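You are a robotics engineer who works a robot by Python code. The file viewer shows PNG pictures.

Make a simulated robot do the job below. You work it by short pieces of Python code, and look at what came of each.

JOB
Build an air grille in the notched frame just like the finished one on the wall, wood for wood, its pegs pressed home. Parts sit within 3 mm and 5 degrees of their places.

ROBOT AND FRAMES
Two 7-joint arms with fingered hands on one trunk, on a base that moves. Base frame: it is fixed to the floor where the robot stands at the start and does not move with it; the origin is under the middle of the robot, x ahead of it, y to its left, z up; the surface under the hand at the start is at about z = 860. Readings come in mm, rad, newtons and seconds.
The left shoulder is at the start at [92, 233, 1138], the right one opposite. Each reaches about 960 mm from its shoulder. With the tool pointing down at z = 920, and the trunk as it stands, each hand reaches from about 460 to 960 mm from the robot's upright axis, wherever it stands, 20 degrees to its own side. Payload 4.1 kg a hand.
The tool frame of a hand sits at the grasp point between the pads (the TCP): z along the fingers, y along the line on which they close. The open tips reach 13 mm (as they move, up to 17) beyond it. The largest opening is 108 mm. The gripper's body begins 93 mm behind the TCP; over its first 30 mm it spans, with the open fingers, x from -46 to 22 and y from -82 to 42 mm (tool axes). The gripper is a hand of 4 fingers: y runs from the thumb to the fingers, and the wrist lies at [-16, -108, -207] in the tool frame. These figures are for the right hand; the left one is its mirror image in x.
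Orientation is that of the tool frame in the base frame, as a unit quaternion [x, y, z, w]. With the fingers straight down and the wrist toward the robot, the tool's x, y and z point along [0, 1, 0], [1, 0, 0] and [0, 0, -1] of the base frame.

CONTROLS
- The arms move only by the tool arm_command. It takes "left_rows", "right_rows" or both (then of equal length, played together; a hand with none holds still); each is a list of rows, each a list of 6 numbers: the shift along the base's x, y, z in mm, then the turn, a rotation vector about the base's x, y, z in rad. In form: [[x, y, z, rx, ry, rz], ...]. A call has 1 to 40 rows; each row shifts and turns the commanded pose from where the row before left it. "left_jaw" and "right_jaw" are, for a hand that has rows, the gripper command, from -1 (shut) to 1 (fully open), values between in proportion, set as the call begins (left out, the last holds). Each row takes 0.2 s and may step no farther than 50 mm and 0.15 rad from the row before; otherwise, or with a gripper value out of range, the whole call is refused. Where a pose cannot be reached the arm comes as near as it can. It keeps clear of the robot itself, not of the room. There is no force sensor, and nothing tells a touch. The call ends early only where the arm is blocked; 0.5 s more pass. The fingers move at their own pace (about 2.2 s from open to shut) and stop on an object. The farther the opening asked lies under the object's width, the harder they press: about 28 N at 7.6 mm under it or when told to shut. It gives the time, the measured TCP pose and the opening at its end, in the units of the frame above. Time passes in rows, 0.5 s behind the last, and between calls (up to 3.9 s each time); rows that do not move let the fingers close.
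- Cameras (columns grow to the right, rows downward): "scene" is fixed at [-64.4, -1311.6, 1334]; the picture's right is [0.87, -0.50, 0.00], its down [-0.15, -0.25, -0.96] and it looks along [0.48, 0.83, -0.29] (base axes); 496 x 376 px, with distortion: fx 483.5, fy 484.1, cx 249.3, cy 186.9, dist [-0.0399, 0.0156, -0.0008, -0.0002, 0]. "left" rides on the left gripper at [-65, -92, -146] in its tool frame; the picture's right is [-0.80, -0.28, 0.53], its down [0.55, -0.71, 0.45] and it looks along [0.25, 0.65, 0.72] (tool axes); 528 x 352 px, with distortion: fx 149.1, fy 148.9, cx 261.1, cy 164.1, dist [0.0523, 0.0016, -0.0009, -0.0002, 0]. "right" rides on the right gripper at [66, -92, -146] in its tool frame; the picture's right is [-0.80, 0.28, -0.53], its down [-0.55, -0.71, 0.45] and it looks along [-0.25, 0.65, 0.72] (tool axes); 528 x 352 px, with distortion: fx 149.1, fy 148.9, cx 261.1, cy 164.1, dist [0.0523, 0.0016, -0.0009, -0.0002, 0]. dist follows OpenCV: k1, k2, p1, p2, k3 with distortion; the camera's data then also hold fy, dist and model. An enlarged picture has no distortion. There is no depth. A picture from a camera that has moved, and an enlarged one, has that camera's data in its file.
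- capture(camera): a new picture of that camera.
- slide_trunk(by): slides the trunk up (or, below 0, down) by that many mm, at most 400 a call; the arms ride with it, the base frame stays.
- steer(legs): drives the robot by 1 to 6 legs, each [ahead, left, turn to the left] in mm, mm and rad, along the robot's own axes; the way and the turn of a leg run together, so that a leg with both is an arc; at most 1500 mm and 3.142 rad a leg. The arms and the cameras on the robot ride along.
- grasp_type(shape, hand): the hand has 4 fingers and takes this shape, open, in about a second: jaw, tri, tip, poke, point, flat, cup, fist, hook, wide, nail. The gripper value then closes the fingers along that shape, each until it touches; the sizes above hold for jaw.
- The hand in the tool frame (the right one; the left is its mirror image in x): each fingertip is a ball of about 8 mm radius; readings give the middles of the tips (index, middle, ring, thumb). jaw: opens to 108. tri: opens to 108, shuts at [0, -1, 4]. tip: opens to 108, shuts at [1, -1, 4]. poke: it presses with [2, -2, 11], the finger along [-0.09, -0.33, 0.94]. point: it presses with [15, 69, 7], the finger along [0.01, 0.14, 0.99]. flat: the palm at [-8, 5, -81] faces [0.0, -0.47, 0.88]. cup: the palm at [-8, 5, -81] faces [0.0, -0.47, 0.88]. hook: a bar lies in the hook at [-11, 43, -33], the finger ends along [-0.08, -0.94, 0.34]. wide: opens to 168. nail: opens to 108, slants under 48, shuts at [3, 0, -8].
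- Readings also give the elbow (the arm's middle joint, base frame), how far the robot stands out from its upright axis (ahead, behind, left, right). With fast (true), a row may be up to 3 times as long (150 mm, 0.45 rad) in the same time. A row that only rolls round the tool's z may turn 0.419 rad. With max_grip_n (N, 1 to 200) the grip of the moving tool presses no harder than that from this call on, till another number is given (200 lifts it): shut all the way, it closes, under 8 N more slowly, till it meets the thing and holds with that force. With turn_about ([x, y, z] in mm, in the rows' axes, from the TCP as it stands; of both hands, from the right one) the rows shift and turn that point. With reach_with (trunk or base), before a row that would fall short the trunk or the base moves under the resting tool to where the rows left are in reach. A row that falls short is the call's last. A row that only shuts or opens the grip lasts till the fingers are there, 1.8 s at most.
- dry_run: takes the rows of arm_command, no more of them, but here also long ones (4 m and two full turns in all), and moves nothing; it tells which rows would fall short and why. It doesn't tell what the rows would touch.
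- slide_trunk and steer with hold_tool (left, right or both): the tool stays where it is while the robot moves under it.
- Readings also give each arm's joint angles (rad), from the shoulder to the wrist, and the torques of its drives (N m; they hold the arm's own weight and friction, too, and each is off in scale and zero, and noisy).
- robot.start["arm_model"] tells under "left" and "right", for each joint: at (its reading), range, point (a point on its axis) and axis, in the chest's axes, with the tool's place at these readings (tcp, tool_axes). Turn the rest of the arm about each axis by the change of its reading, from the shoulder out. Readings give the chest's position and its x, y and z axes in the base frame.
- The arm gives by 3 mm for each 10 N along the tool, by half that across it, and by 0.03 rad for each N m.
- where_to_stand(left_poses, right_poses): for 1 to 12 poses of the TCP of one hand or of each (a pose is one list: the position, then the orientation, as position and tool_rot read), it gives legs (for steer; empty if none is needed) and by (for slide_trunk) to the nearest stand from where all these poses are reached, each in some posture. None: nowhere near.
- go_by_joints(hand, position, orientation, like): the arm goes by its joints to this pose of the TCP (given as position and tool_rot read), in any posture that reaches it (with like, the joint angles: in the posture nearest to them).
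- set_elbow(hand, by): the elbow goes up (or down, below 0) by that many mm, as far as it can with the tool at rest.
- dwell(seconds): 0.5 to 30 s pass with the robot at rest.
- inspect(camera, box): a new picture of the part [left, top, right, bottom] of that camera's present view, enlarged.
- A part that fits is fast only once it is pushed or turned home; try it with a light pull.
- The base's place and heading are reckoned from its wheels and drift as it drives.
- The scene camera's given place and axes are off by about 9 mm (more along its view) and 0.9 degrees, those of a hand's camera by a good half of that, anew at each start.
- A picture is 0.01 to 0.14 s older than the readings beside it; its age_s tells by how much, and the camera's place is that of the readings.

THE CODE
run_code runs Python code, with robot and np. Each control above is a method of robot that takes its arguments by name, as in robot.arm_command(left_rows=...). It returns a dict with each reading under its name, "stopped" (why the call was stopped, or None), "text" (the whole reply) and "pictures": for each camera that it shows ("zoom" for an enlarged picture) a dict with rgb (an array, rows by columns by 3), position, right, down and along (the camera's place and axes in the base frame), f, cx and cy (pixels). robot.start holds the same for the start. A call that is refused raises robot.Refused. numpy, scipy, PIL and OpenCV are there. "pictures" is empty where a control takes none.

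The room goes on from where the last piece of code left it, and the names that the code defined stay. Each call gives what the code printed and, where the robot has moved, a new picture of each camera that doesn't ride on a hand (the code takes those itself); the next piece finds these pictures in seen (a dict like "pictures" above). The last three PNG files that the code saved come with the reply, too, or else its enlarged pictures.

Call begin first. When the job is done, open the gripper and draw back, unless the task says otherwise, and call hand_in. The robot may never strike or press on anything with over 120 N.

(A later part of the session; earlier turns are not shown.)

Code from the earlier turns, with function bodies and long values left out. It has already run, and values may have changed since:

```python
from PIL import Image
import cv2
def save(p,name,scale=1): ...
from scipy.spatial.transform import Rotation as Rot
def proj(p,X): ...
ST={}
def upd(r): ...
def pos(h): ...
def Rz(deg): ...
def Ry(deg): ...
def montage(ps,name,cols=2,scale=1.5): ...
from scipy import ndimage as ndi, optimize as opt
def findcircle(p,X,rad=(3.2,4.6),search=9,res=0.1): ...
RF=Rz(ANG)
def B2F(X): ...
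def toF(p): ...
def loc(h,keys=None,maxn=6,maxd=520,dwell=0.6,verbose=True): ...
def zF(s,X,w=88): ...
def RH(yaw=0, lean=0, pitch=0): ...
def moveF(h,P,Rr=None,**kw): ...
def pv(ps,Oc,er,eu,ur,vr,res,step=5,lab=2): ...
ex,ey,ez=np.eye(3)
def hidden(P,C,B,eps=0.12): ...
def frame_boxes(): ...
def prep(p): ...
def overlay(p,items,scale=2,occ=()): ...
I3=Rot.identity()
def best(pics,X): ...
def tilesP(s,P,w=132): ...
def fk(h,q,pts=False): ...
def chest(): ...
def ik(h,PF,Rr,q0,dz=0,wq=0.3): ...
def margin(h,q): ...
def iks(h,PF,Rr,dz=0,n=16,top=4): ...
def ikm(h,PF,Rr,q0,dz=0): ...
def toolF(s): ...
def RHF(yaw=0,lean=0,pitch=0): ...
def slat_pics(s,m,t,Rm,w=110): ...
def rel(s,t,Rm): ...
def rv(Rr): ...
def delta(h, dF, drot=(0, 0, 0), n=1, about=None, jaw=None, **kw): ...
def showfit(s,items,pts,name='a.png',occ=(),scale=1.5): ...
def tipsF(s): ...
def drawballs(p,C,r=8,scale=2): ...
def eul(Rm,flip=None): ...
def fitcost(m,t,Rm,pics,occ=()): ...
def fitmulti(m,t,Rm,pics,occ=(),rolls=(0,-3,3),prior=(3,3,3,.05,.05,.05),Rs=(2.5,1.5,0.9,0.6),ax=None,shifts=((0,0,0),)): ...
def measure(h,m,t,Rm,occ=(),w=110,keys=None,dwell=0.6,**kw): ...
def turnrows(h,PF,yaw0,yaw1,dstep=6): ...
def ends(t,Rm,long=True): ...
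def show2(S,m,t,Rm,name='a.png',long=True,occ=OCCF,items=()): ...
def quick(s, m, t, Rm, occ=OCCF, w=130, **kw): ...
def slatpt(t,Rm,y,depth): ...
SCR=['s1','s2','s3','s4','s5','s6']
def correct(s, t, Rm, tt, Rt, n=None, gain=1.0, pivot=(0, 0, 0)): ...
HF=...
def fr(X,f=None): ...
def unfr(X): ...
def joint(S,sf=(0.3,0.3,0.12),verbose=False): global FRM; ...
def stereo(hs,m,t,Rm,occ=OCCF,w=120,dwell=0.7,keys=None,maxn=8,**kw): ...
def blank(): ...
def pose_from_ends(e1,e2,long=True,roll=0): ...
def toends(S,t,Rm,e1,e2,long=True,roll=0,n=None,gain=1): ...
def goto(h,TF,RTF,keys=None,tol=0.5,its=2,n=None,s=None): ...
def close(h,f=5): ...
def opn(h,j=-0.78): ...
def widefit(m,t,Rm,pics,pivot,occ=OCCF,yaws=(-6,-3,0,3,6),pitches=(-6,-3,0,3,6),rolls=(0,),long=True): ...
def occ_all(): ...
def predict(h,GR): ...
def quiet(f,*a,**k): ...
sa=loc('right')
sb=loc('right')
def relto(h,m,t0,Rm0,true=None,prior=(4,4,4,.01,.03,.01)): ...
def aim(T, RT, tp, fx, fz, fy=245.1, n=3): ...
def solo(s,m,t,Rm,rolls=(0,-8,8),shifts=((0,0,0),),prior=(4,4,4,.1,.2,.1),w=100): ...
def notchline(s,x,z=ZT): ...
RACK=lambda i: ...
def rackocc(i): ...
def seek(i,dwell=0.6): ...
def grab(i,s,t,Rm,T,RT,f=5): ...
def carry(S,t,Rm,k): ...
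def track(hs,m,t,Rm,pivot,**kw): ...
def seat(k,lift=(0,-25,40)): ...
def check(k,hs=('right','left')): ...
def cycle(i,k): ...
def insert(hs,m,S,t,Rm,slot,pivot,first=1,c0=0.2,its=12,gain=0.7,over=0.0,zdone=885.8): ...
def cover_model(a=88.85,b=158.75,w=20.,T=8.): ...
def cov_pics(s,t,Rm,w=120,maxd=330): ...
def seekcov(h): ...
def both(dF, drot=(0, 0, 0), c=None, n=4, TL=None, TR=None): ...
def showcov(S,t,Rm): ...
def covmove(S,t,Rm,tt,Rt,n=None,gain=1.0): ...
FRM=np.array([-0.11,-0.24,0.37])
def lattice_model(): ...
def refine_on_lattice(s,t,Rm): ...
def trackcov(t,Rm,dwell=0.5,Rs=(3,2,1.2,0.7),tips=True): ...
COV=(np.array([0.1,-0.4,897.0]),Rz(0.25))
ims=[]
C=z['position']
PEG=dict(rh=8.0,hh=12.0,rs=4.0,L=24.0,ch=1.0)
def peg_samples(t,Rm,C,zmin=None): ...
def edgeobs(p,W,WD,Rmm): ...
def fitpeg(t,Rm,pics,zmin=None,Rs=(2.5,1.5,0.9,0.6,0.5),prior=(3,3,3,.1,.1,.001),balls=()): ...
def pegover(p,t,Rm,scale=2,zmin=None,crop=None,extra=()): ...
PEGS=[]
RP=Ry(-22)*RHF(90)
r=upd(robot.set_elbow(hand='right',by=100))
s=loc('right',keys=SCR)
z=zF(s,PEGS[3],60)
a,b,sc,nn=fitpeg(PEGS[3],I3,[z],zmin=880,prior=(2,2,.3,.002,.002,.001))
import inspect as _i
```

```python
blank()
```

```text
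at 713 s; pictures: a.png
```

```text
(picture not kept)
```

```python
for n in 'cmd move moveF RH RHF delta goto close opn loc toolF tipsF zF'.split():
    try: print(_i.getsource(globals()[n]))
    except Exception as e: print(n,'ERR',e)
s=loc('right',keys=SCR)
T,RT=toolF(s);print(T,rv(RT*RP.inv()));print(tipsF(s))
p=zF(s,np.array([181.4,-225,892]),88)
save(s['F'],'a.png',2);save(p,'b.png',1.5)
```

```text
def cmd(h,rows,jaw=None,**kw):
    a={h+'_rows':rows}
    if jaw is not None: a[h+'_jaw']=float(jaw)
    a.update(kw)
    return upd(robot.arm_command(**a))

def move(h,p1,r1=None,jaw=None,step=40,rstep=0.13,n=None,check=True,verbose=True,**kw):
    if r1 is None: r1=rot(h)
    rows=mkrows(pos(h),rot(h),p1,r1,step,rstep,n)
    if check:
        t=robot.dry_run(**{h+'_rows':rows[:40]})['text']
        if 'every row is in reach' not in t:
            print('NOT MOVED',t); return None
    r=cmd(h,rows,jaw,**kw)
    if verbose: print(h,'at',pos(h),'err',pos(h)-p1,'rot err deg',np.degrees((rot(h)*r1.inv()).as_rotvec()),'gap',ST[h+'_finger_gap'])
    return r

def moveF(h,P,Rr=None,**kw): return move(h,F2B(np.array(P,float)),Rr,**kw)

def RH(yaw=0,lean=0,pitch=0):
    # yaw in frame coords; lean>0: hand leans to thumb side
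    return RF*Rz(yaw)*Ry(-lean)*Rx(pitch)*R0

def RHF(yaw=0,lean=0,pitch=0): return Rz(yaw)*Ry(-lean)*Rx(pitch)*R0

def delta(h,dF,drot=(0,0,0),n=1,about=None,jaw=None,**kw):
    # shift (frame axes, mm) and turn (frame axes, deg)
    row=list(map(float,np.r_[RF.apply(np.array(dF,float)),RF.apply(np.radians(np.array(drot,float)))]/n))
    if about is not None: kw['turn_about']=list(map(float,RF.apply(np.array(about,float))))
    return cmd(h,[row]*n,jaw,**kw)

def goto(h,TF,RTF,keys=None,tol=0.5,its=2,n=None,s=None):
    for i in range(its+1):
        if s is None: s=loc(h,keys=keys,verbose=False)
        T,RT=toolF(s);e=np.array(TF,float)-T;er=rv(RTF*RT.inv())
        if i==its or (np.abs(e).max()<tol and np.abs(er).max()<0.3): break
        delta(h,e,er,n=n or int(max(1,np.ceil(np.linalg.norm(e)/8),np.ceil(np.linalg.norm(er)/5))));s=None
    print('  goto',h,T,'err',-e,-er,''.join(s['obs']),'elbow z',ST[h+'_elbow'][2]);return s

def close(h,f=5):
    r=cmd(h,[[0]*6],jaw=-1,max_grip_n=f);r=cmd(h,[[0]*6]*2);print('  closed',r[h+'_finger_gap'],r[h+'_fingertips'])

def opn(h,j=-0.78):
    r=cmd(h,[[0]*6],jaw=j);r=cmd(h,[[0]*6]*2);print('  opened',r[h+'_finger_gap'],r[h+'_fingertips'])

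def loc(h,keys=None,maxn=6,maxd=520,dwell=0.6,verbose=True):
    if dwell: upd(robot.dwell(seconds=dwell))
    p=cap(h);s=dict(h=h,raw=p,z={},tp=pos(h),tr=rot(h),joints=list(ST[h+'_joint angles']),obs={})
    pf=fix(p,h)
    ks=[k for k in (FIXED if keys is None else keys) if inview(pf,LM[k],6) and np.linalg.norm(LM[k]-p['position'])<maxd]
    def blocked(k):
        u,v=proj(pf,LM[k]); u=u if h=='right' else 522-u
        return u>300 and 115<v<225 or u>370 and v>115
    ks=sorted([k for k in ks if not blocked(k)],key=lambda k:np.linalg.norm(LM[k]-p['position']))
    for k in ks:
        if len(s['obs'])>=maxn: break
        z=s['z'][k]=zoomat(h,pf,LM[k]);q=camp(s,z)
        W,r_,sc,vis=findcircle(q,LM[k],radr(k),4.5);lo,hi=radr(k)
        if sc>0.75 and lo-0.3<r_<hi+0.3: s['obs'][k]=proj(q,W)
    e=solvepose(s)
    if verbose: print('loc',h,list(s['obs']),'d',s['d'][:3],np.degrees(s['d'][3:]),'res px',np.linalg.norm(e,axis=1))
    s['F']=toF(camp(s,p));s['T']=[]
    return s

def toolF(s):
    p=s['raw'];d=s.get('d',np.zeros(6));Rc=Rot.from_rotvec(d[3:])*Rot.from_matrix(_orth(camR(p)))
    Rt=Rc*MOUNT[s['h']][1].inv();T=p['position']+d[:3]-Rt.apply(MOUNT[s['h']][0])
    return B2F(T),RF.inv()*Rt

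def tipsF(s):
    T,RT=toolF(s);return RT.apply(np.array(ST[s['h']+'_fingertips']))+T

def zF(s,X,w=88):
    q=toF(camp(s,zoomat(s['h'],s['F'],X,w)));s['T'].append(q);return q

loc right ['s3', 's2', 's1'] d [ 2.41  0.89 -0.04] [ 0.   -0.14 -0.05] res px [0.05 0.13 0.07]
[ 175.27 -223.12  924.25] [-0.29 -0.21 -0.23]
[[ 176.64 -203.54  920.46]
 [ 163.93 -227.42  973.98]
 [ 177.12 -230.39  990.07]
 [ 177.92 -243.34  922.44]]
at 713 s; pictures: scene, a.png, b.png
```

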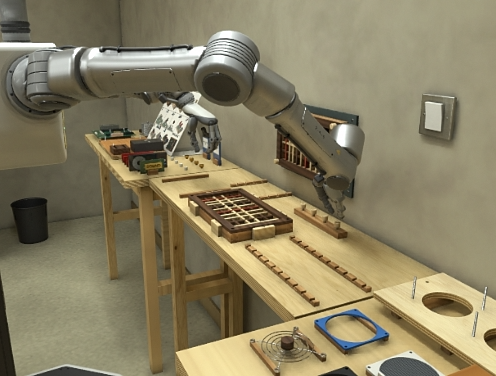

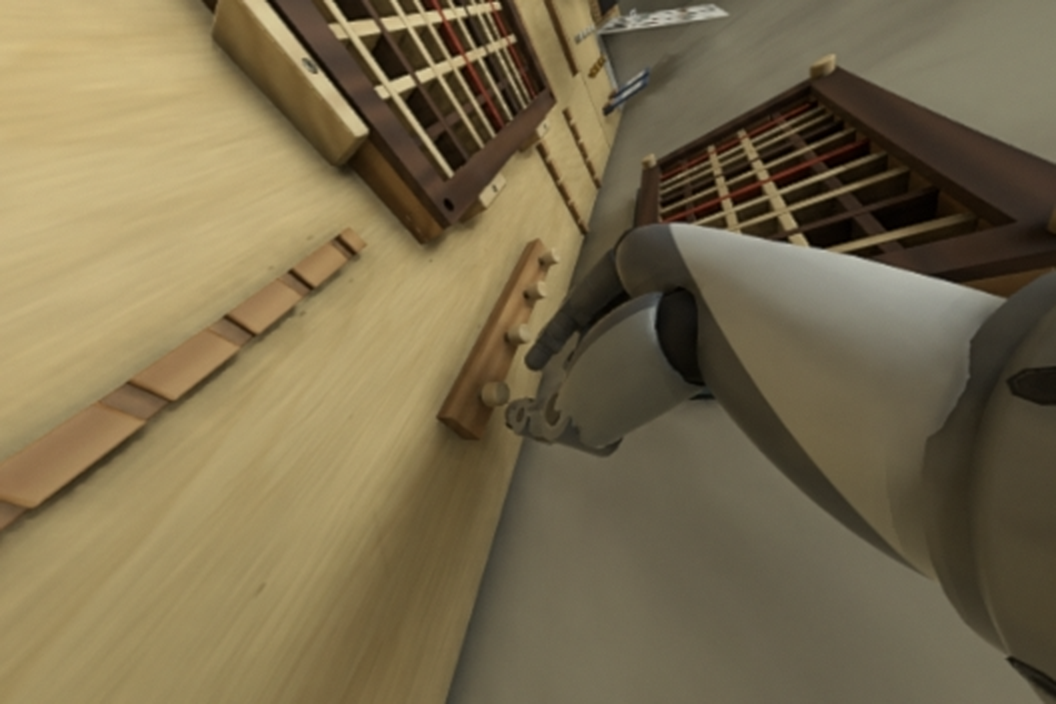

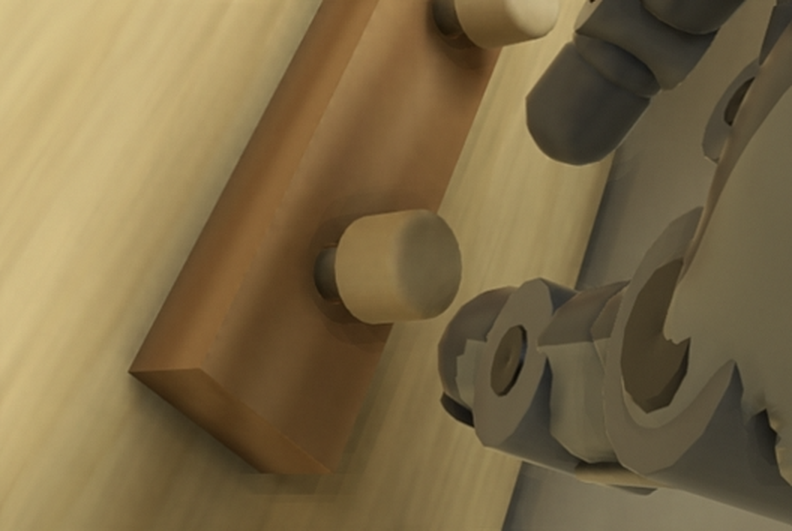

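```python
print(ST['right_fingertips'])
t,Rm,sc,n=fitpeg(np.array([181.4,-225,886.6]),I3,[p],zmin=880,prior=(3,3,0.05,.01,.01,.001));print(t,rv(Rm),sc,n)
pg=t.copy()
tp=np.array(ST['right_fingertips']);mid=(tp[0]+tp[3])/2
TG=np.array([pg[0],pg[1],893.8])-RP.apply(mid);print(TG)
s=goto('right',TG+[0,0,12],RP,keys=SCR,its=1,s=s)
s=goto('right',TG,RP,keys=SCR,its=2,s=s)
print(tipsF(s))
p=zF(s,pg+[0,0,5],88)
tt=tipsF(s)
t,Rm,sc,n=fitpeg(pg,I3,[p],zmin=880,prior=(3,3,0.05,.01,.01,.001),balls=[(tt[3],10),(tt[3]+RP.apply([0,-6,-14]),14)]);print(t,rv(Rm),sc,n)
Image.fromarray(pegover(p,t,Rm,2,880,extra=[tt[[0,3]]])).save('a.png')
```

```text
[[0.2, 19.6, 3.9], [-8.3, -4.6, -50.3], [-26.6, -7.6, -60.2], [-1.8, -20.2, 2.8]]
[ 181.83 -224.49  886.63] [ 1.22 -2.24  0.  ] [0.59] [73]
[ 179.83 -224.19  896.61]
  goto right [ 178.96 -223.97  908.35] err [-0.87  0.22 -0.26] [-0.22 -0.01 -0.19] s3s2s1 elbow z 1278.9
  goto right [ 180.13 -224.54  895.8 ] err [ 0.3  -0.35 -0.8 ] [-0.16  0.23 -0.16] s2s1 elbow z 1273.0
[[ 181.45 -204.95  892.05]
 [ 169.18 -228.97  945.61]
 [ 182.49 -231.96  961.6 ]
 [ 182.79 -244.75  893.93]]
[ 182.17 -225.02  886.64] [ 3.35 -3.58  0.  ] [0.75] [52]
at 717 s; pictures: scene, a.png
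```

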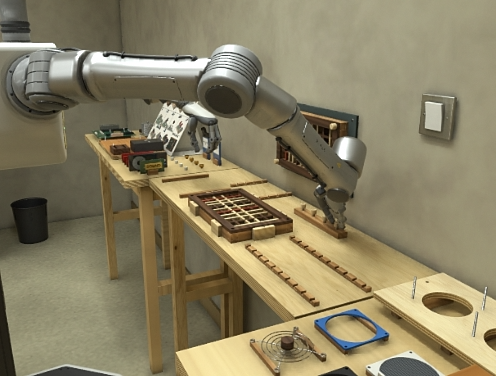

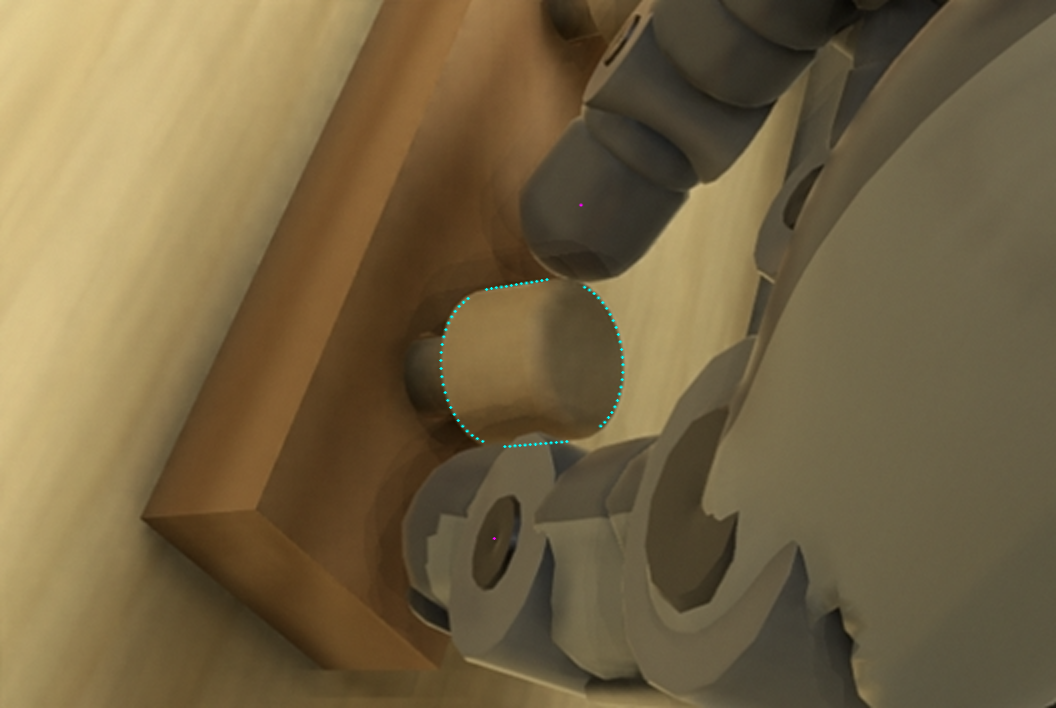

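```python
close('right',4)
s=loc('right',keys=SCR,verbose=False);tt=tipsF(s);print(tt[[0,3]])
p=zF(s,pg+[0,0,5],88)
def tballs(s):
    tt=tipsF(s);T,RT=toolF(s)
    return [(tt[3],10),(tt[3]+RT.apply([0,-6,-14]),14),(tt[0],8)]
t,Rm,sc,n=fitpeg(pg,I3,[p],zmin=880,prior=(3,3,0.05,.05,.05,.001),balls=tballs(s));print(t,rv(Rm),sc,n)
Image.fromarray(pegover(p,t,Rm,2,880,extra=[tt[[0,3]]])).save('a.png')
```

```text
closed 11.7 [[1.2, 14.6, 4.8], [-9.0, -4.8, -57.7], [-27.3, -8.0, -66.7], [0.2, -14.1, 2.8]]
[[ 180.8  -209.98  890.84]
 [ 180.9  -238.67  893.15]]
[ 182.11 -225.03  886.63] [ 1.23 -2.56 -0.  ] [0.69] [36]
at 720 s; pictures: scene, a.png
```

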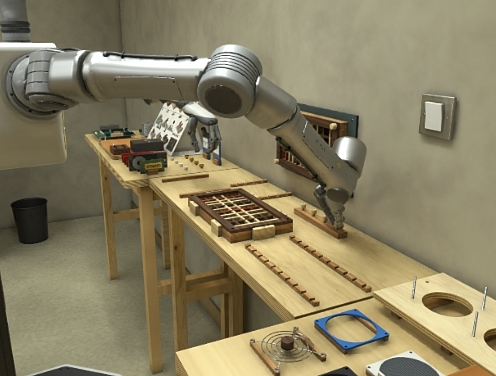

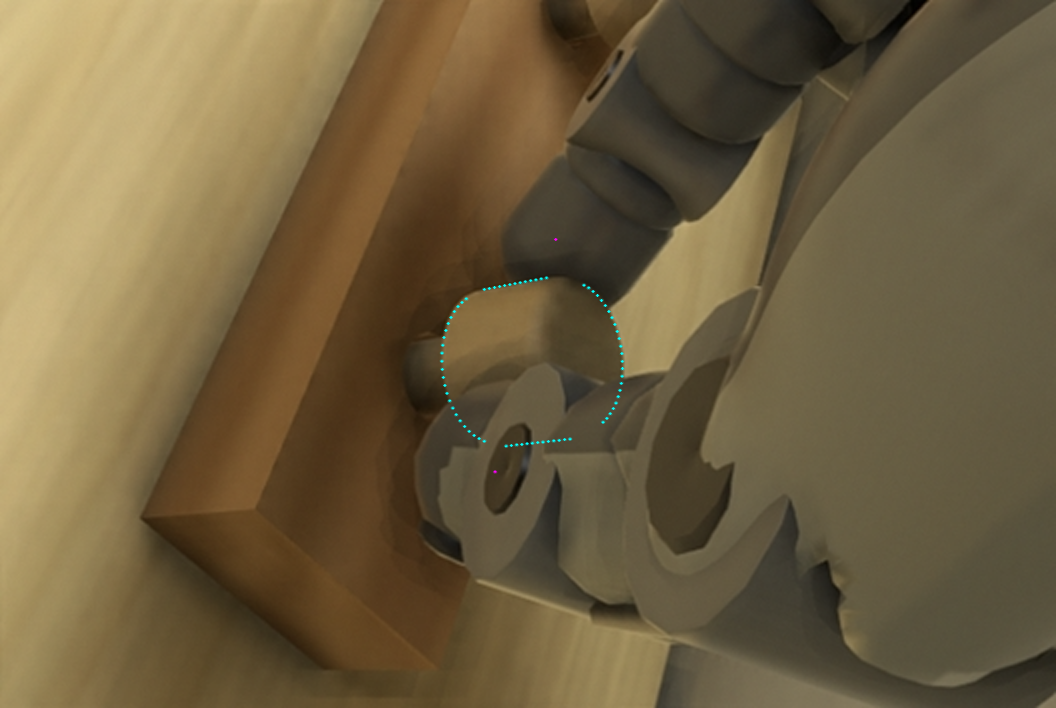

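```python
T0,RT0=toolF(s);rel=RT0.inv().apply(t-T0);print(rel)
ims=[]
for dz,n_ in((8,4),(10,3)):
    delta('right',[0,0,dz],n=n_)
    s=loc('right',keys=SCR,verbose=False);T,RT=toolF(s);tt=tipsF(s)
    t0=T+RT.apply(rel)
    p=zF(s,t0+[0,0,-3],88)
    t,Rm,sc,n=fitpeg(t0,I3,[p],zmin=880,prior=(1,1,1,.1,.1,.001),balls=tballs(s));print(T,t0,t,rv(Rm),sc,n,ST['right_finger_gap'])
    ims.append(pegover(p,t,Rm,2,880))
montage(ims,'a.png',2,0.8)
```

```text
[ 1.51 -0.43  9.25]
[ 180.31 -223.63  904.02] [ 182.35 -224.08  894.87] [ 181.36 -225.16  895.87] [-0.16 -1.89 -0.  ] [0.64] [53] 12.0
[ 180.89 -224.37  913.14] [ 182.93 -224.82  904.  ] [ 181.82 -226.09  905.07] [-1.14 -0.73  0.  ] [0.6] [84] 12.0
at 723 s; pictures: scene, a.png
```

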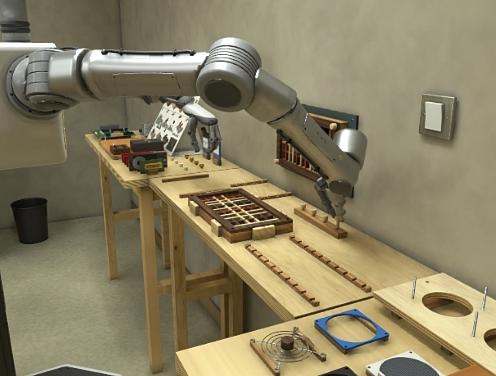

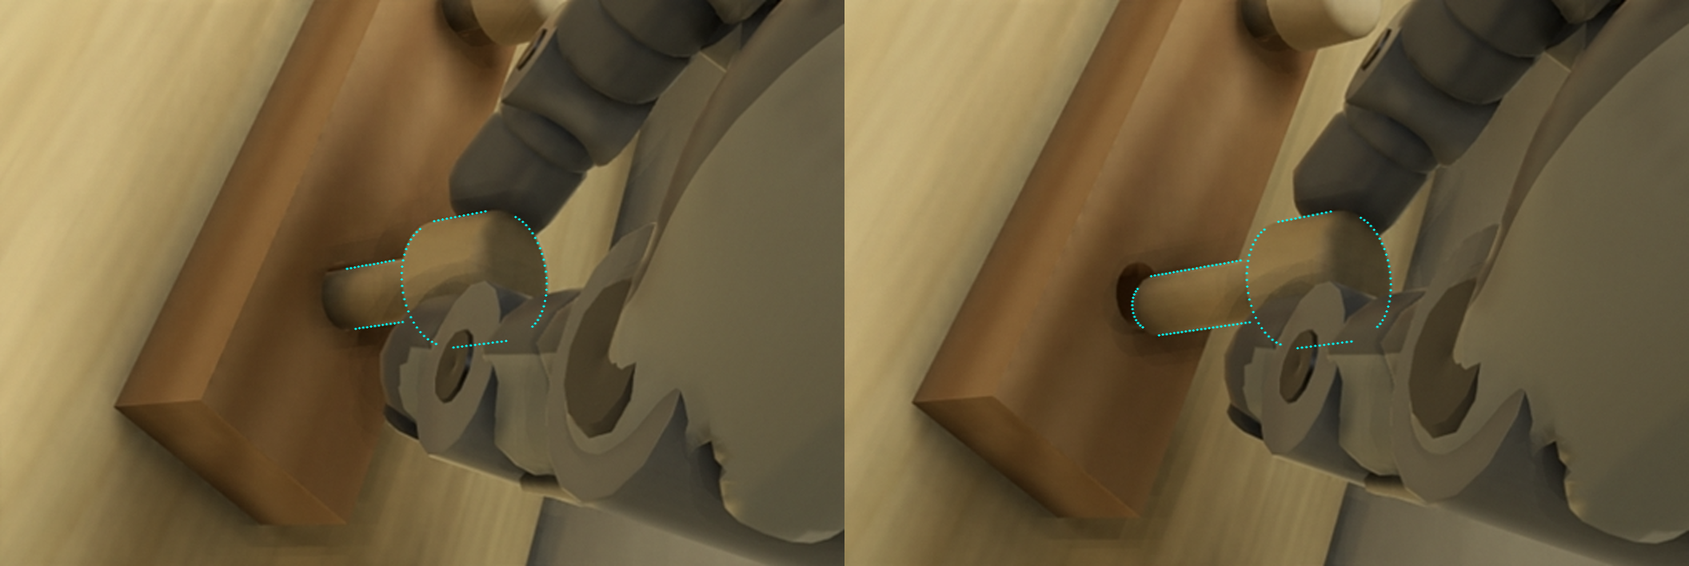

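```python
rel=RT.inv().apply(t-T);Rrel=RT.inv()*Rm;print(rel)
print(HF, FRM, COV)
delta('right',[0,0,18],n=3)
moveF('right',[160,-215,955],RF*RP,step=12)
moveF('right',[76,-150,950],RF*RP,step=15)
for yaw in(-40,-60,-75,-90):
    q,e,el=ikm('left',[-20,60,950],RH(yaw),np.array(ST['left_joint angles']));print(yaw,q.round(2),round(e,2),el,margin('left',q))
s=loc('right',keys=SCR);T,RT=toolF(s);t0=T+RT.apply(rel)
p=zF(s,t0+[0,0,-15],110)
t,Rm,sc,n=fitpeg(t0,RT*Rrel,[p],prior=(1,1,1,.1,.1,.001),balls=tballs(s));print(T,t0,t,rv(Rm),sc,n,ST['right_finger_gap'])
save(s['F'],'a.png',2);Image.fromarray(pegover(p,t,Rm,2)).save('b.png')
```

```text
[ 2.15 -1.71  7.84]
{'A': array([ 78.86, 148.73, 888.35]), 'B': array([-78.86, 148.73, 888.35]), 'C': array([  78.86, -148.73,  888.35]), 'D': array([ -78.86, -148.73,  888.35])} [-0.11 -0.24  0.37] (array([  0.1,  -0.4, 897. ]), Rotation.from_matrix(array([[ 1., -0.,  0.],
                            [ 0.,  1.,  0.],
                            [ 0.,  0.,  1.]])))
right at [ 692.6 -411.4  957.8] err [-0.63 -0.55  2.8 ] rot err deg [-0.11  0.19 -0.2 ] gap 12.0
right at [ 615.  -337.9  949.1] err [ 0.27  1.41 -0.9 ] rot err deg [ 0.26 -0.16  0.23] gap 10.7
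-40 [ 1.22  0.47 -1.38  2.02  0.67 -1.2   1.11] 0.0 [[-506.28  309.55 1242.07]
 [-491.56  380.33 1255.64]
 [-388.19  419.3  1224.14]
 [-137.48  480.54 1145.14]
 [-120.33  372.62 1130.79]
 [ -92.55  141.93 1157.04]
 [ -67.1   120.67 1113.05]] 0.4961585991115154
-60 [ 1.26  0.53 -1.39  1.98  0.89 -0.96  0.71] 0.0 [[-506.28  309.55 1242.07]
 [-491.23  380.1  1256.49]
 [-387.85  423.58 1231.66]
 [-135.75  495.87 1167.87]
 [-110.08  390.13 1150.39]
 [ -60.15  161.78 1157.06]
 [ -43.51  133.13 1113.05]] 0.5337671979154153
-75 [ 1.25  0.53 -1.33  1.92  1.14 -0.91  0.3 ] 0.0 [[-506.28  309.55 1242.07]
 [-491.29  380.14 1256.33]
 [-388.17  423.69 1230.56]
 [-136.14  496.01 1166.52]
 [-102.78  391.67 1154.39]
 [ -32.42  168.69 1157.08]
 [ -23.79  136.72 1113.05]] 0.5908195672663656
-90 [ 1.22  0.49 -1.21  1.83  1.39 -0.99 -0.14] 0.0 [[-506.28  309.55 1242.07]
 [-491.55  380.33 1255.66]
 [-388.53  420.71 1224.8 ]
 [-136.7   485.39 1152.36]
 [ -94.3   383.69 1149.98]
 [  -3.84  168.18 1157.09]
 [  -3.81  135.09 1113.05]] 0.6798362926041128
loc right ['s3', 's4', 's2', 's5', 's1'] d [ 0.66 -0.    1.26] [ 0.1   0.08 -0.04] res px [0.08 0.11 0.21 0.21 0.16]
[  76.85 -146.99  948.76] [  77.81 -148.65  940.68] [  77.88 -149.01  940.49] [ 1.05 -1.2   0.42] [0.57] [82] 10.7
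at 728 s; pictures: scene, a.png, b.png
```

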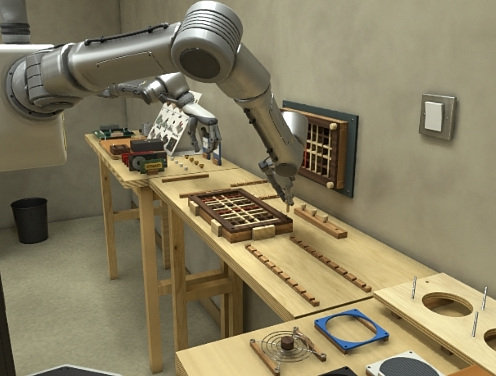

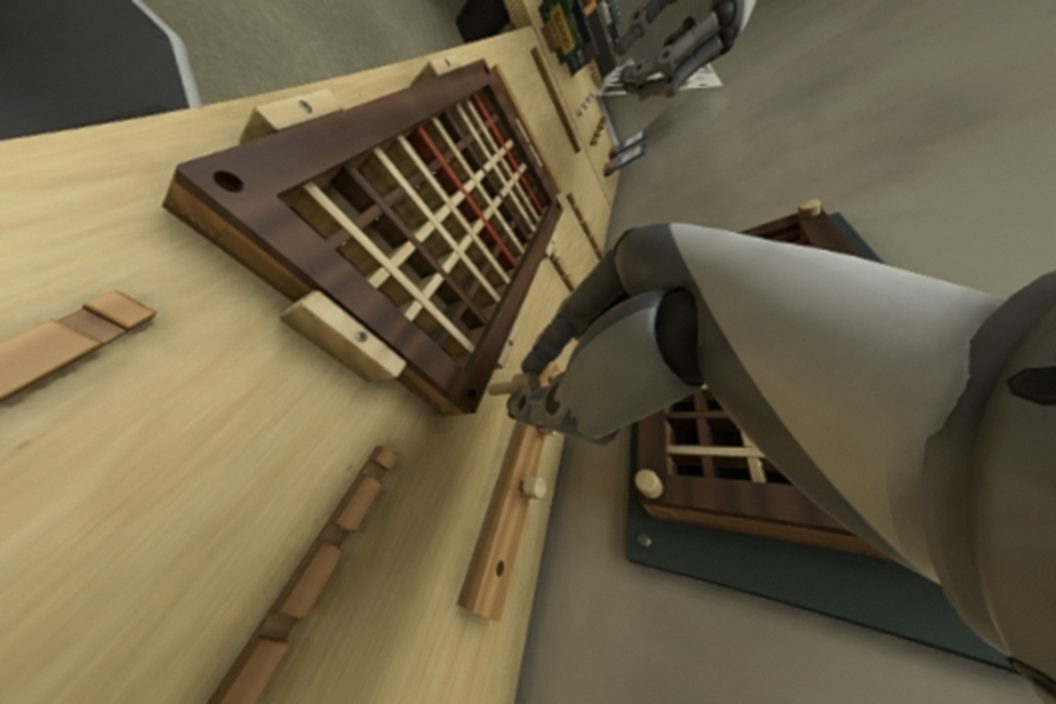

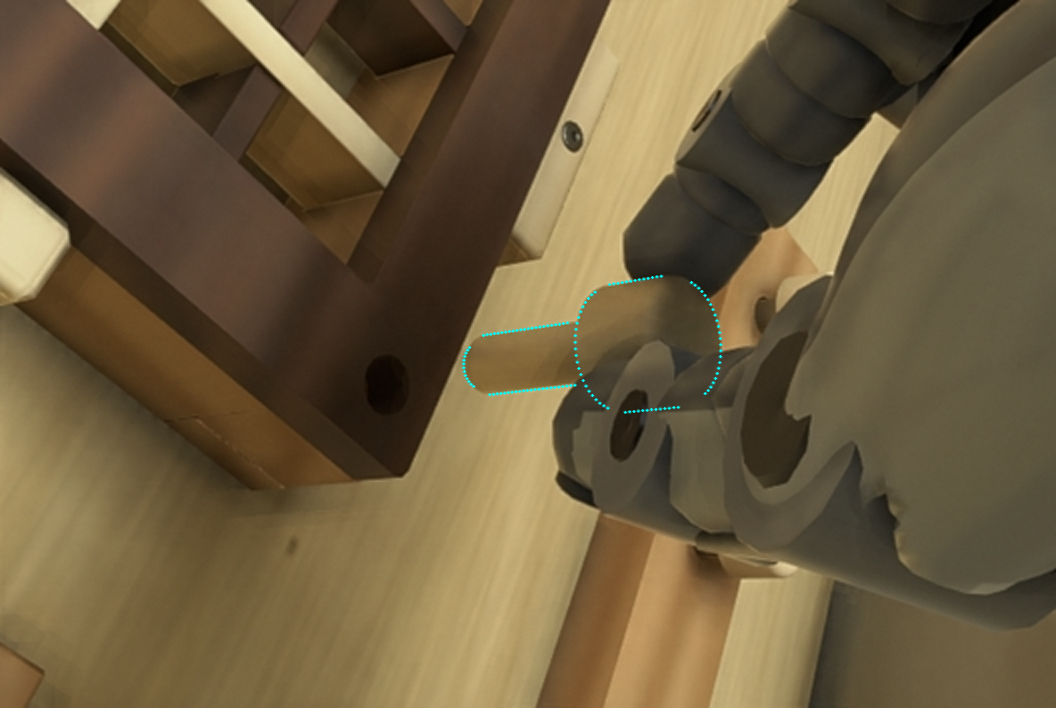

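```python
moveF('left',[30,40,990],RH(-50),step=30)
moveF('left',[30,30,945],RH(-50),step=20)
def holeC(k): return COV[1].apply(HF[k]*[1,1,0])+COV[0]
def holeFm(k): return fr(HF[k])
def look2(t,Rm,k,zmin=None,dwell=0.5,w=88,prior=(2,2,2,.1,.1,.001),hands=('right','left'),name='a.png',circ=True):
    upd(robot.dwell(seconds=dwell));S=[loc(h,dwell=0,verbose=False,keys=SCR) for h in hands]
    P=[zF(s_,t+Rm.apply([0,0,-10 if t[2]>915 else 0]),w) for s_ in S]
    t,Rm,sc,n=fitpeg(t,Rm,P,zmin=zmin,prior=prior,balls=tballs(S[0]))
    tip=t+Rm.apply([0,0,-24]);T,RT=toolF(S[0])
    print(f't={ST["clock"]} peg',t,rv(Rm),'tip',tip,sc,n,[''.join(s_['obs']) for s_ in S],'gap',ST['right_finger_gap'],'rel',RT.inv().apply(t-T),'TCP',T)
    H=holeC(k);th=np.linspace(0,2*np.pi,30);ring=H+4.4*np.c_[np.cos(th),np.sin(th),0*th]
    if circ:
        for p_ in P:
            W,r_,sc_,vis=findcircle(p_,H,(4.0,5.0),3);print('   hole',W,round(r_,2),round(sc_,2),'model',H,holeFm(k))
    montage([pegover(p_,t,Rm,2,zmin,extra=[ring]) for p_ in P],name,2,0.85)
    return S,P,t,Rm
S,P,t,Rm=look2(t,Rm,'C')
save(S[1]['F'],'b.png',2)
```

```text
left at [ 586.8 -146.1  989.9] err [ 2.64  0.12 -0.1 ] rot err deg [-0.07 -0.14  0.14] gap 22.1
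left at [ 580.8 -155.2  947.6] err [-2.56  0.99  2.6 ] rot err deg [-0.25  0.04 -0.  ] gap 22.1
t=731.5 peg [  78.68 -148.67  939.73] [ 0.45 -0.91  0.42] tip [  79.06 -148.48  915.73] [0.55, 0.43] [83, 75] ['s3s4s2s5s1', 's5s6s4s1s2s3'] gap 10.7 rel [ 1.76 -1.52  8.89] TCP [  76.96 -147.2   948.63]
   hole [  79.94 -148.72  897.  ] 4.35 0.99 model [  79.61 -148.78  897.  ] [  79.71 -148.46  888.35]
   hole [  79.92 -149.77  897.  ] 4.26 1.0 model [  79.61 -148.78  897.  ] [  79.71 -148.46  888.35]
at 731 s; pictures: scene, a.png, b.png
```

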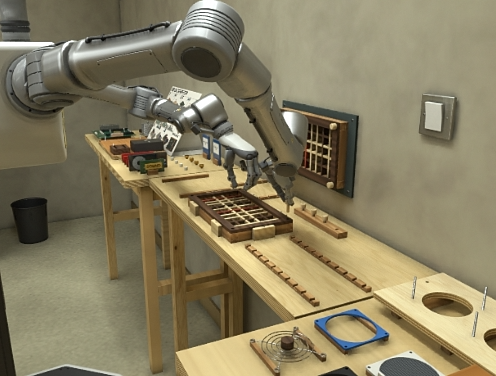

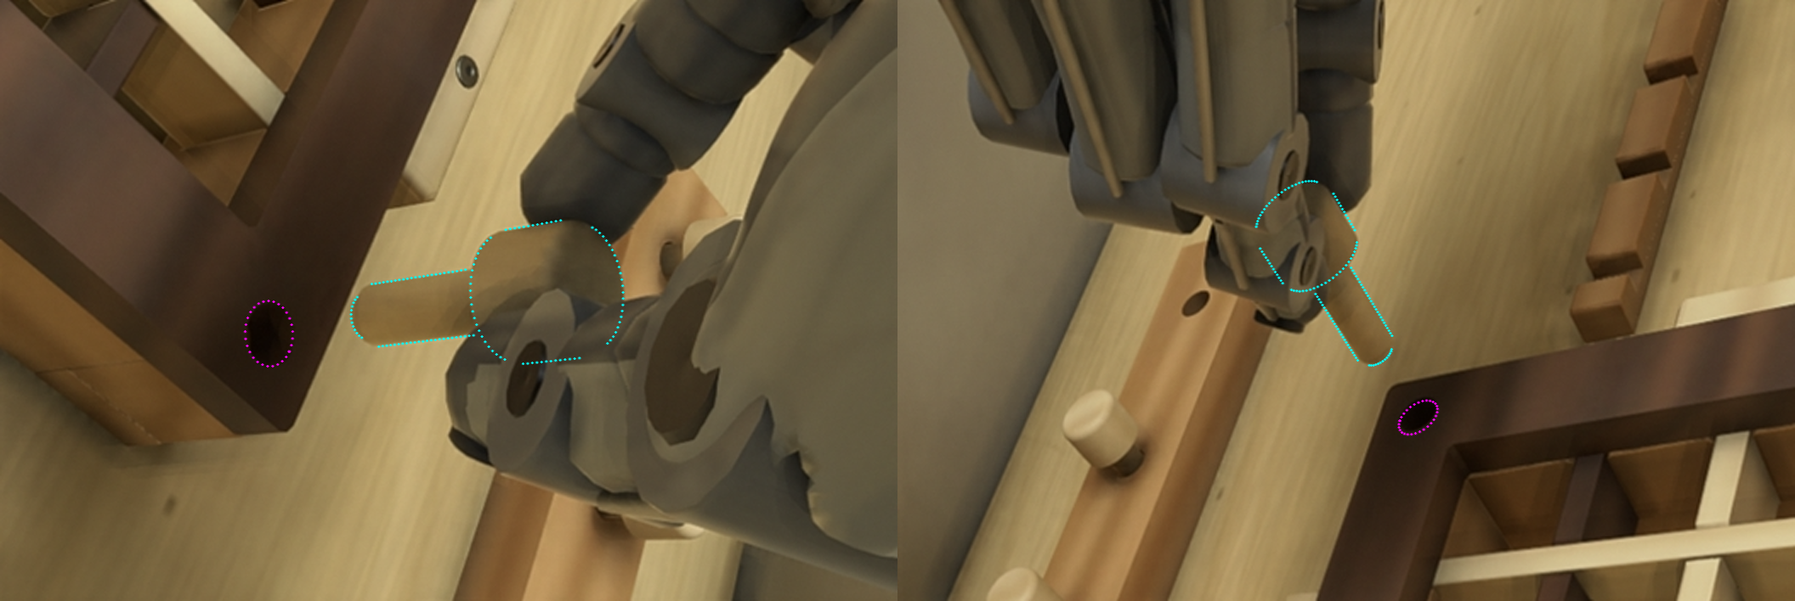

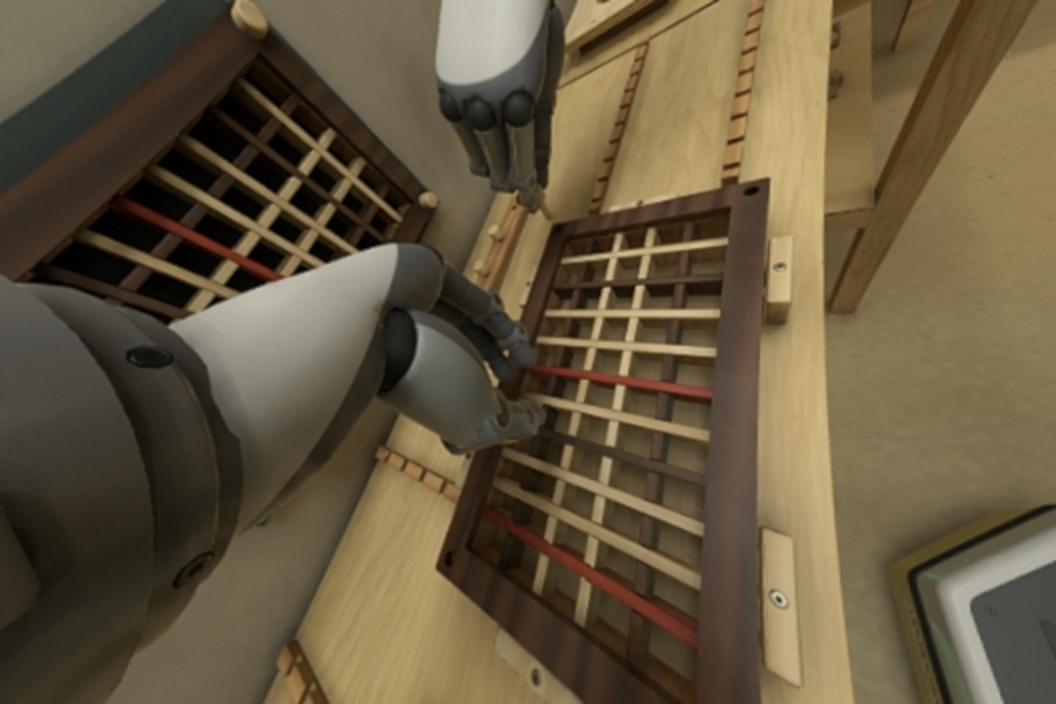

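```python
def look2(t,Rm,k,zmin=None,dwell=0.5,w=88,prior=(2,2,2,.1,.1,.001),hands=('right','left'),name='a.png',circ=True,corr=None):
    upd(robot.dwell(seconds=dwell));S=[loc(h,dwell=0,verbose=False,keys=SCR) for h in hands]
    P=[zF(s_,t+Rm.apply([0,0,-12 if t[2]>915 else -2]),w) for s_ in S]
    H=holeC(k);th=np.linspace(0,2*np.pi,30);ring=H+4.4*np.c_[np.cos(th),np.sin(th),0*th]
    global CORR
    if circ:
        CORR=[]
        for p_ in P:
            W,r_,sc_,vis=findcircle(p_,H,(4.0,4.7),3);ok=sc_>0.85 and 3.9<r_<4.8
            CORR.append(H-W if ok else np.zeros(3));print('   hole off',(W-H)[:2],round(r_,2),round(sc_,2))
    for p_,c in zip(P,CORR): p_['position']=p_['position']+c
    t,Rm,sc,n=fitpeg(t,Rm,P,zmin=zmin,prior=prior,balls=tballs(S[0]) if hands[0]=='right' else ())
    tip=t+Rm.apply([0,0,-24]);T,RT=toolF(S[0])
    print(f't={ST["clock"]} head-H',t-H,'tilt',rv(Rm)[:2],'tip-H',tip-H,sc,n,'gap',ST['right_finger_gap'],'rel',RT.inv().apply(t-T),'TCP',T)
    montage([pegover(p_,t,Rm,2,zmin,extra=[ring]) for p_ in P],name,2,0.85)
    return S,P,t,Rm
def pegstep(t,Rm,k,ztip,g=1.0,gr=1.0,n=None,S=None):
    H=holeC(k);tip=t+Rm.apply([0,0,-24]);e=np.r_[(H-tip)[:2]*g,H[2]+ztip-tip[2]];er=-rv(Rm)*[1,1,0]*gr
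    T,RT=toolF(S[0])
    delta('right',e,er,n=n or int(max(1,np.ceil(np.linalg.norm(e)/4))),about=tip-T)
    Rn=Rot.from_rotvec(np.radians(er))*Rm
    return tip+e+Rn.apply([0,0,24]),Rn
S,P,t,Rm=look2(t,Rm,'C')
t,Rm=pegstep(t,Rm,'C',9,S=S);S,P,t,Rm=look2(t,Rm,'C')
t,Rm=pegstep(t,Rm,'C',3,g=0.7,gr=0.5,S=S);S,P,t,Rm=look2(t,Rm,'C',circ=False)
```

```text
hole off [0.31 0.12] 4.33 0.99
   hole off [ 0.43 -1.13] 4.24 1.0
t=732.0 head-H [-0.64  0.58 42.16] tilt [ 0.02 -0.33] tip-H [-0.5   0.59 18.16] [0.54, 0.45] [83, 79] gap 10.7 rel [ 1.69 -1.08  9.52] TCP [  76.95 -147.18  948.62]
   hole off [0.26 0.09] 4.31 0.9
   hole off [ 0.28 -0.93] 4.28 1.0
t=733.4 head-H [ 0.1   0.04 32.25] tilt [-0.02 -0.13] tip-H [0.16 0.03 8.25] [0.65, 0.46] [84, 71] gap 10.7 rel [ 1.74 -1.03  9.62] TCP [  77.7  -147.77  938.82]
t=734.5 head-H [-0.3  -0.53 27.07] tilt [ 0.04 -0.22] tip-H [-0.21 -0.51  3.08] [0.74, 0.46] [84, 66] gap 10.7 rel [ 1.73 -1.07  9.58] TCP [  77.3 -148.3  933.6]
at 735 s; pictures: scene, a.png
```

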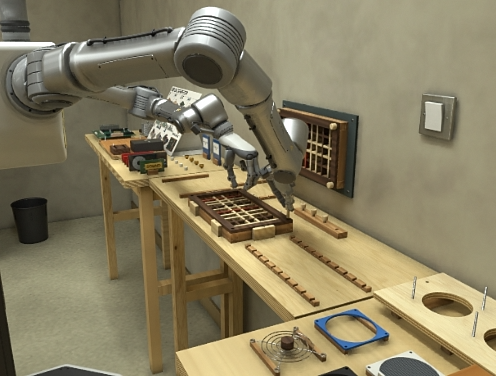

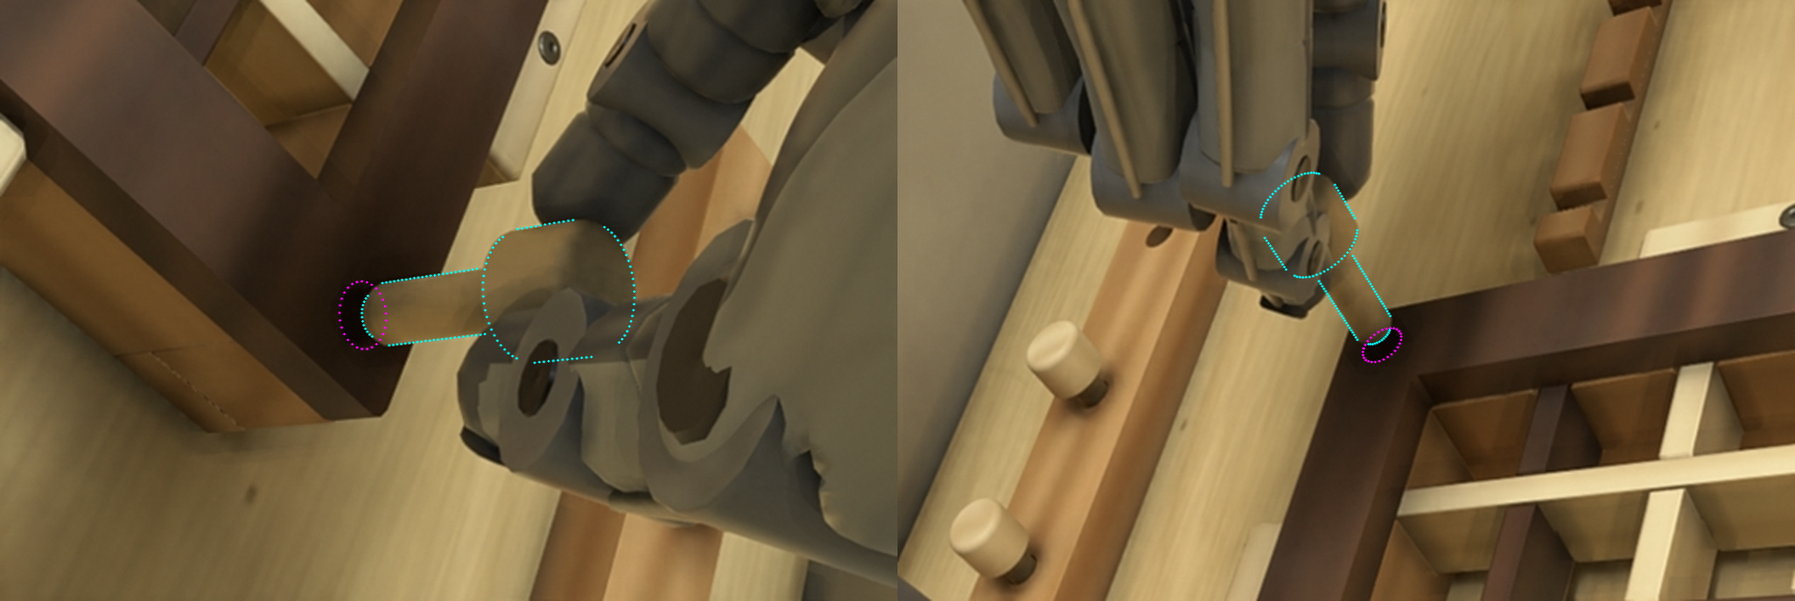

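```python
ims=[]
t,Rm=pegstep(t,Rm,'C',0.8,g=0.9,gr=0,S=S);S,P,t,Rm=look2(t,Rm,'C',circ=False,zmin=897.5)
t,Rm=pegstep(t,Rm,'C',-3,g=0.7,gr=0,S=S,n=2);S,P,t,Rm=look2(t,Rm,'C',circ=False,zmin=897.5)
```

```text
t=735.5 head-H [-0.75  0.79 24.88] tilt [ 0.82 -0.02] tip-H [-0.74  1.14  0.89] [0.74, 0.5] [92, 79] gap 11.8 rel [ 1.95 -0.68  9.26] TCP [  77.18 -147.37  931.21]
t=736.8 head-H [ 0.05 -0.4  20.51] tilt [0.86 0.16] tip-H [-0.02 -0.04 -3.49] [0.74, 0.46] [72, 59] gap 11.9 rel [ 1.98 -0.57  9.53] TCP [  77.91 -148.67  927.08]
at 737 s; pictures: scene, a.png
```

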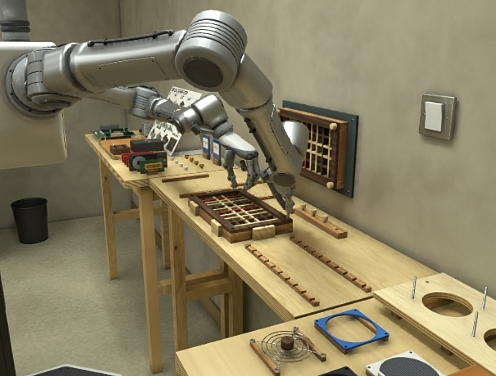

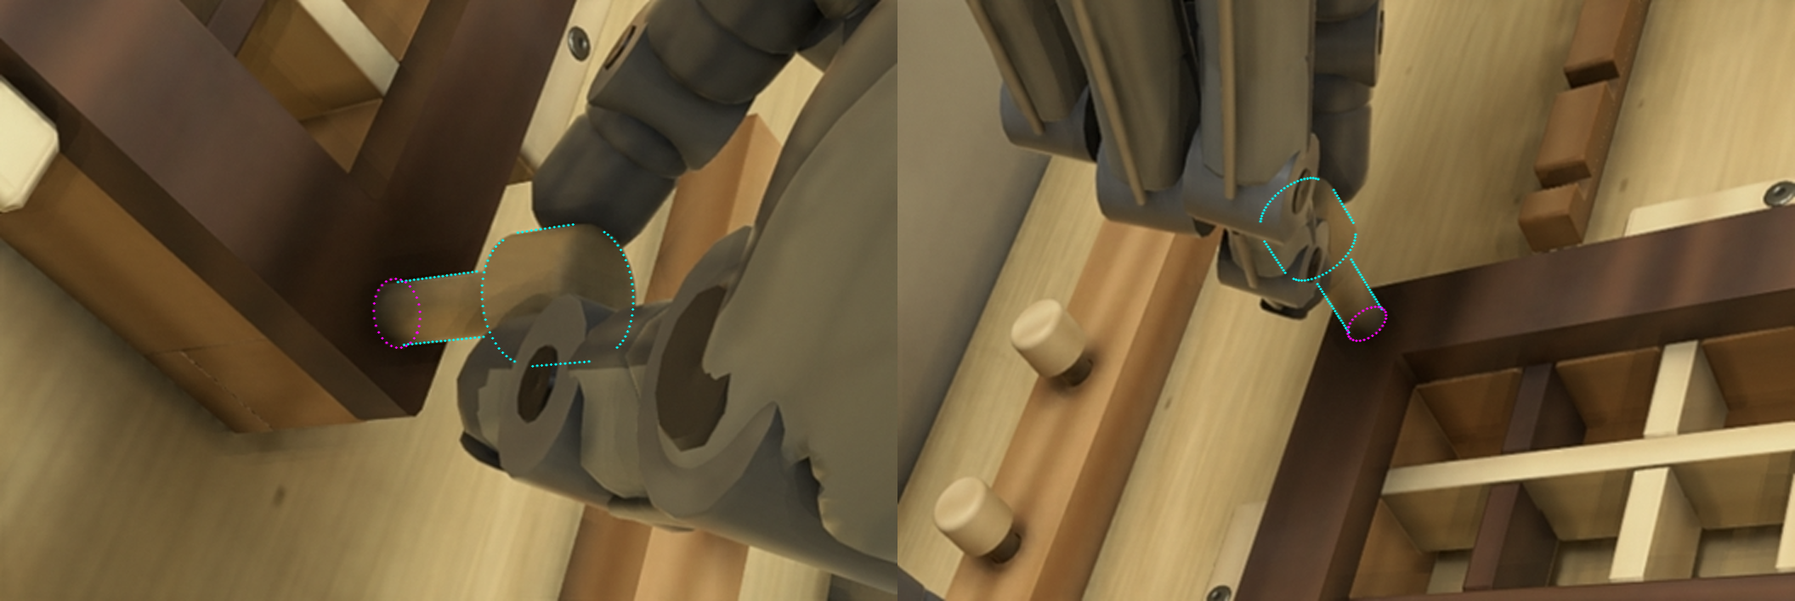

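```python
def feed(t,Rm,k,S,dz=3.5,nmax=4,zend=4.5):
    H=holeC(k)
    for i in range(nmax):
        z0=t[2];d=min(dz,t[2]-H[2]-zend)
        if d<0.7: break
        e=np.r_[np.clip((H-t)[:2]*0.4,-.4,.4),-d];delta('right',e,n=2)
        S,P,t,Rm=look2(t+e,Rm,k,circ=False,zmin=897.5)
        if z0-t[2]<d-1.8: print('stalled');break
    return S,t,Rm
S,t,Rm=feed(t,Rm,'C',S,nmax=3)
```

```text
t=738.2 head-H [ 1.69 -2.33 16.56] tilt [10.42  2.55] tip-H [ 0.61  2.   -7.02] [0.98, 0.3] [20, 26] gap 8.7 rel [ 0.91 -3.08 10.05] TCP [  78.44 -148.09  923.26]
t=739.6 head-H [ 2.64 -1.59 13.84] tilt [12.11  1.93] tip-H [ 1.82  3.44 -9.61] [0.98, 0.35] [8, 20] gap 3.4 rel [-0.09 -2.31  9.98] TCP [  78.49 -148.13  920.1 ]
t=741.0 head-H [ 2.02 -3.83 12.18] tilt [-7.72  6.04] tip-H [ -0.51  -7.05 -11.47] [0.12, 0.52] [0, 21] gap 0.2 rel [-1.44 -5.48  8.22] TCP [  77.24 -147.19  916.32]
stalled
at 741 s; pictures: scene, a.png
```

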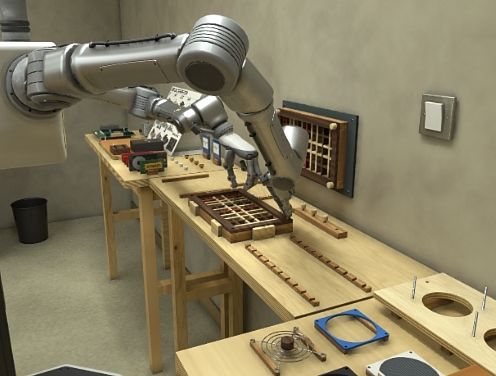

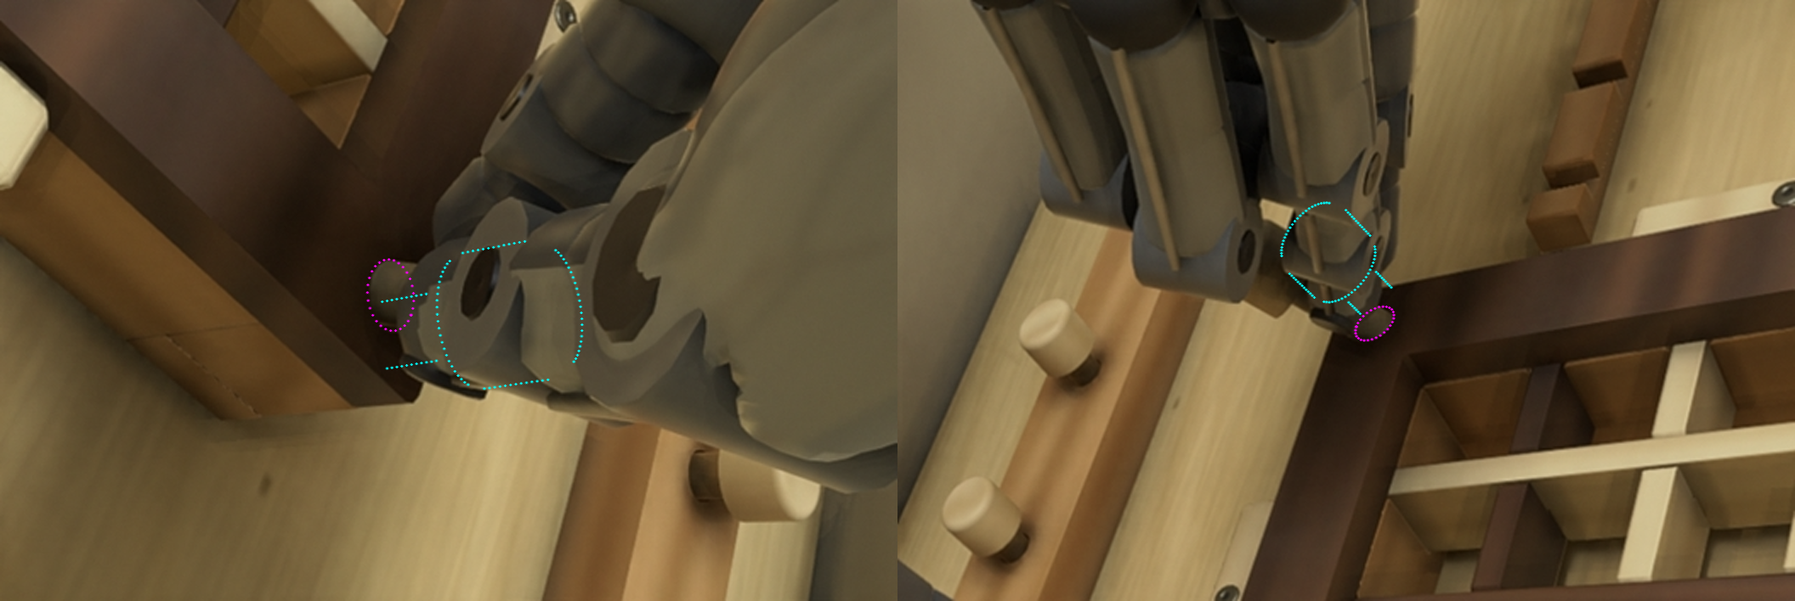

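```python
H=holeC('C')
S=[loc(h,dwell=0,verbose=False,keys=SCR) for h in ('right','left')]
P=[zF(S[0],H+[3,0,10],88),zF(S[1],H+[3,0,10],50)]
print(tipsF(S[0])-H, ST['right_fingertips'],ST['right_finger_gap'])
save(P[0],'a.png',2);save(P[1],'b.png',2)
z=robot.inspect(camera='scene',box=[255,180,335,240])['pictures']['zoom'];save(z,'c.png',2)
```

```text
[[ -3.23   5.9   13.78]
 [-13.94  -2.37  72.73]
 [  0.05  -7.87  87.16]
 [ -2.15  -5.4   14.68]] [[2.8, 4.3, 4.8], [-8.9, -3.7, -54.0], [-27.2, -9.2, -62.3], [1.5, -7.0, 4.3]] 0.2
at 741 s; pictures: a.png, b.png, c.png
```

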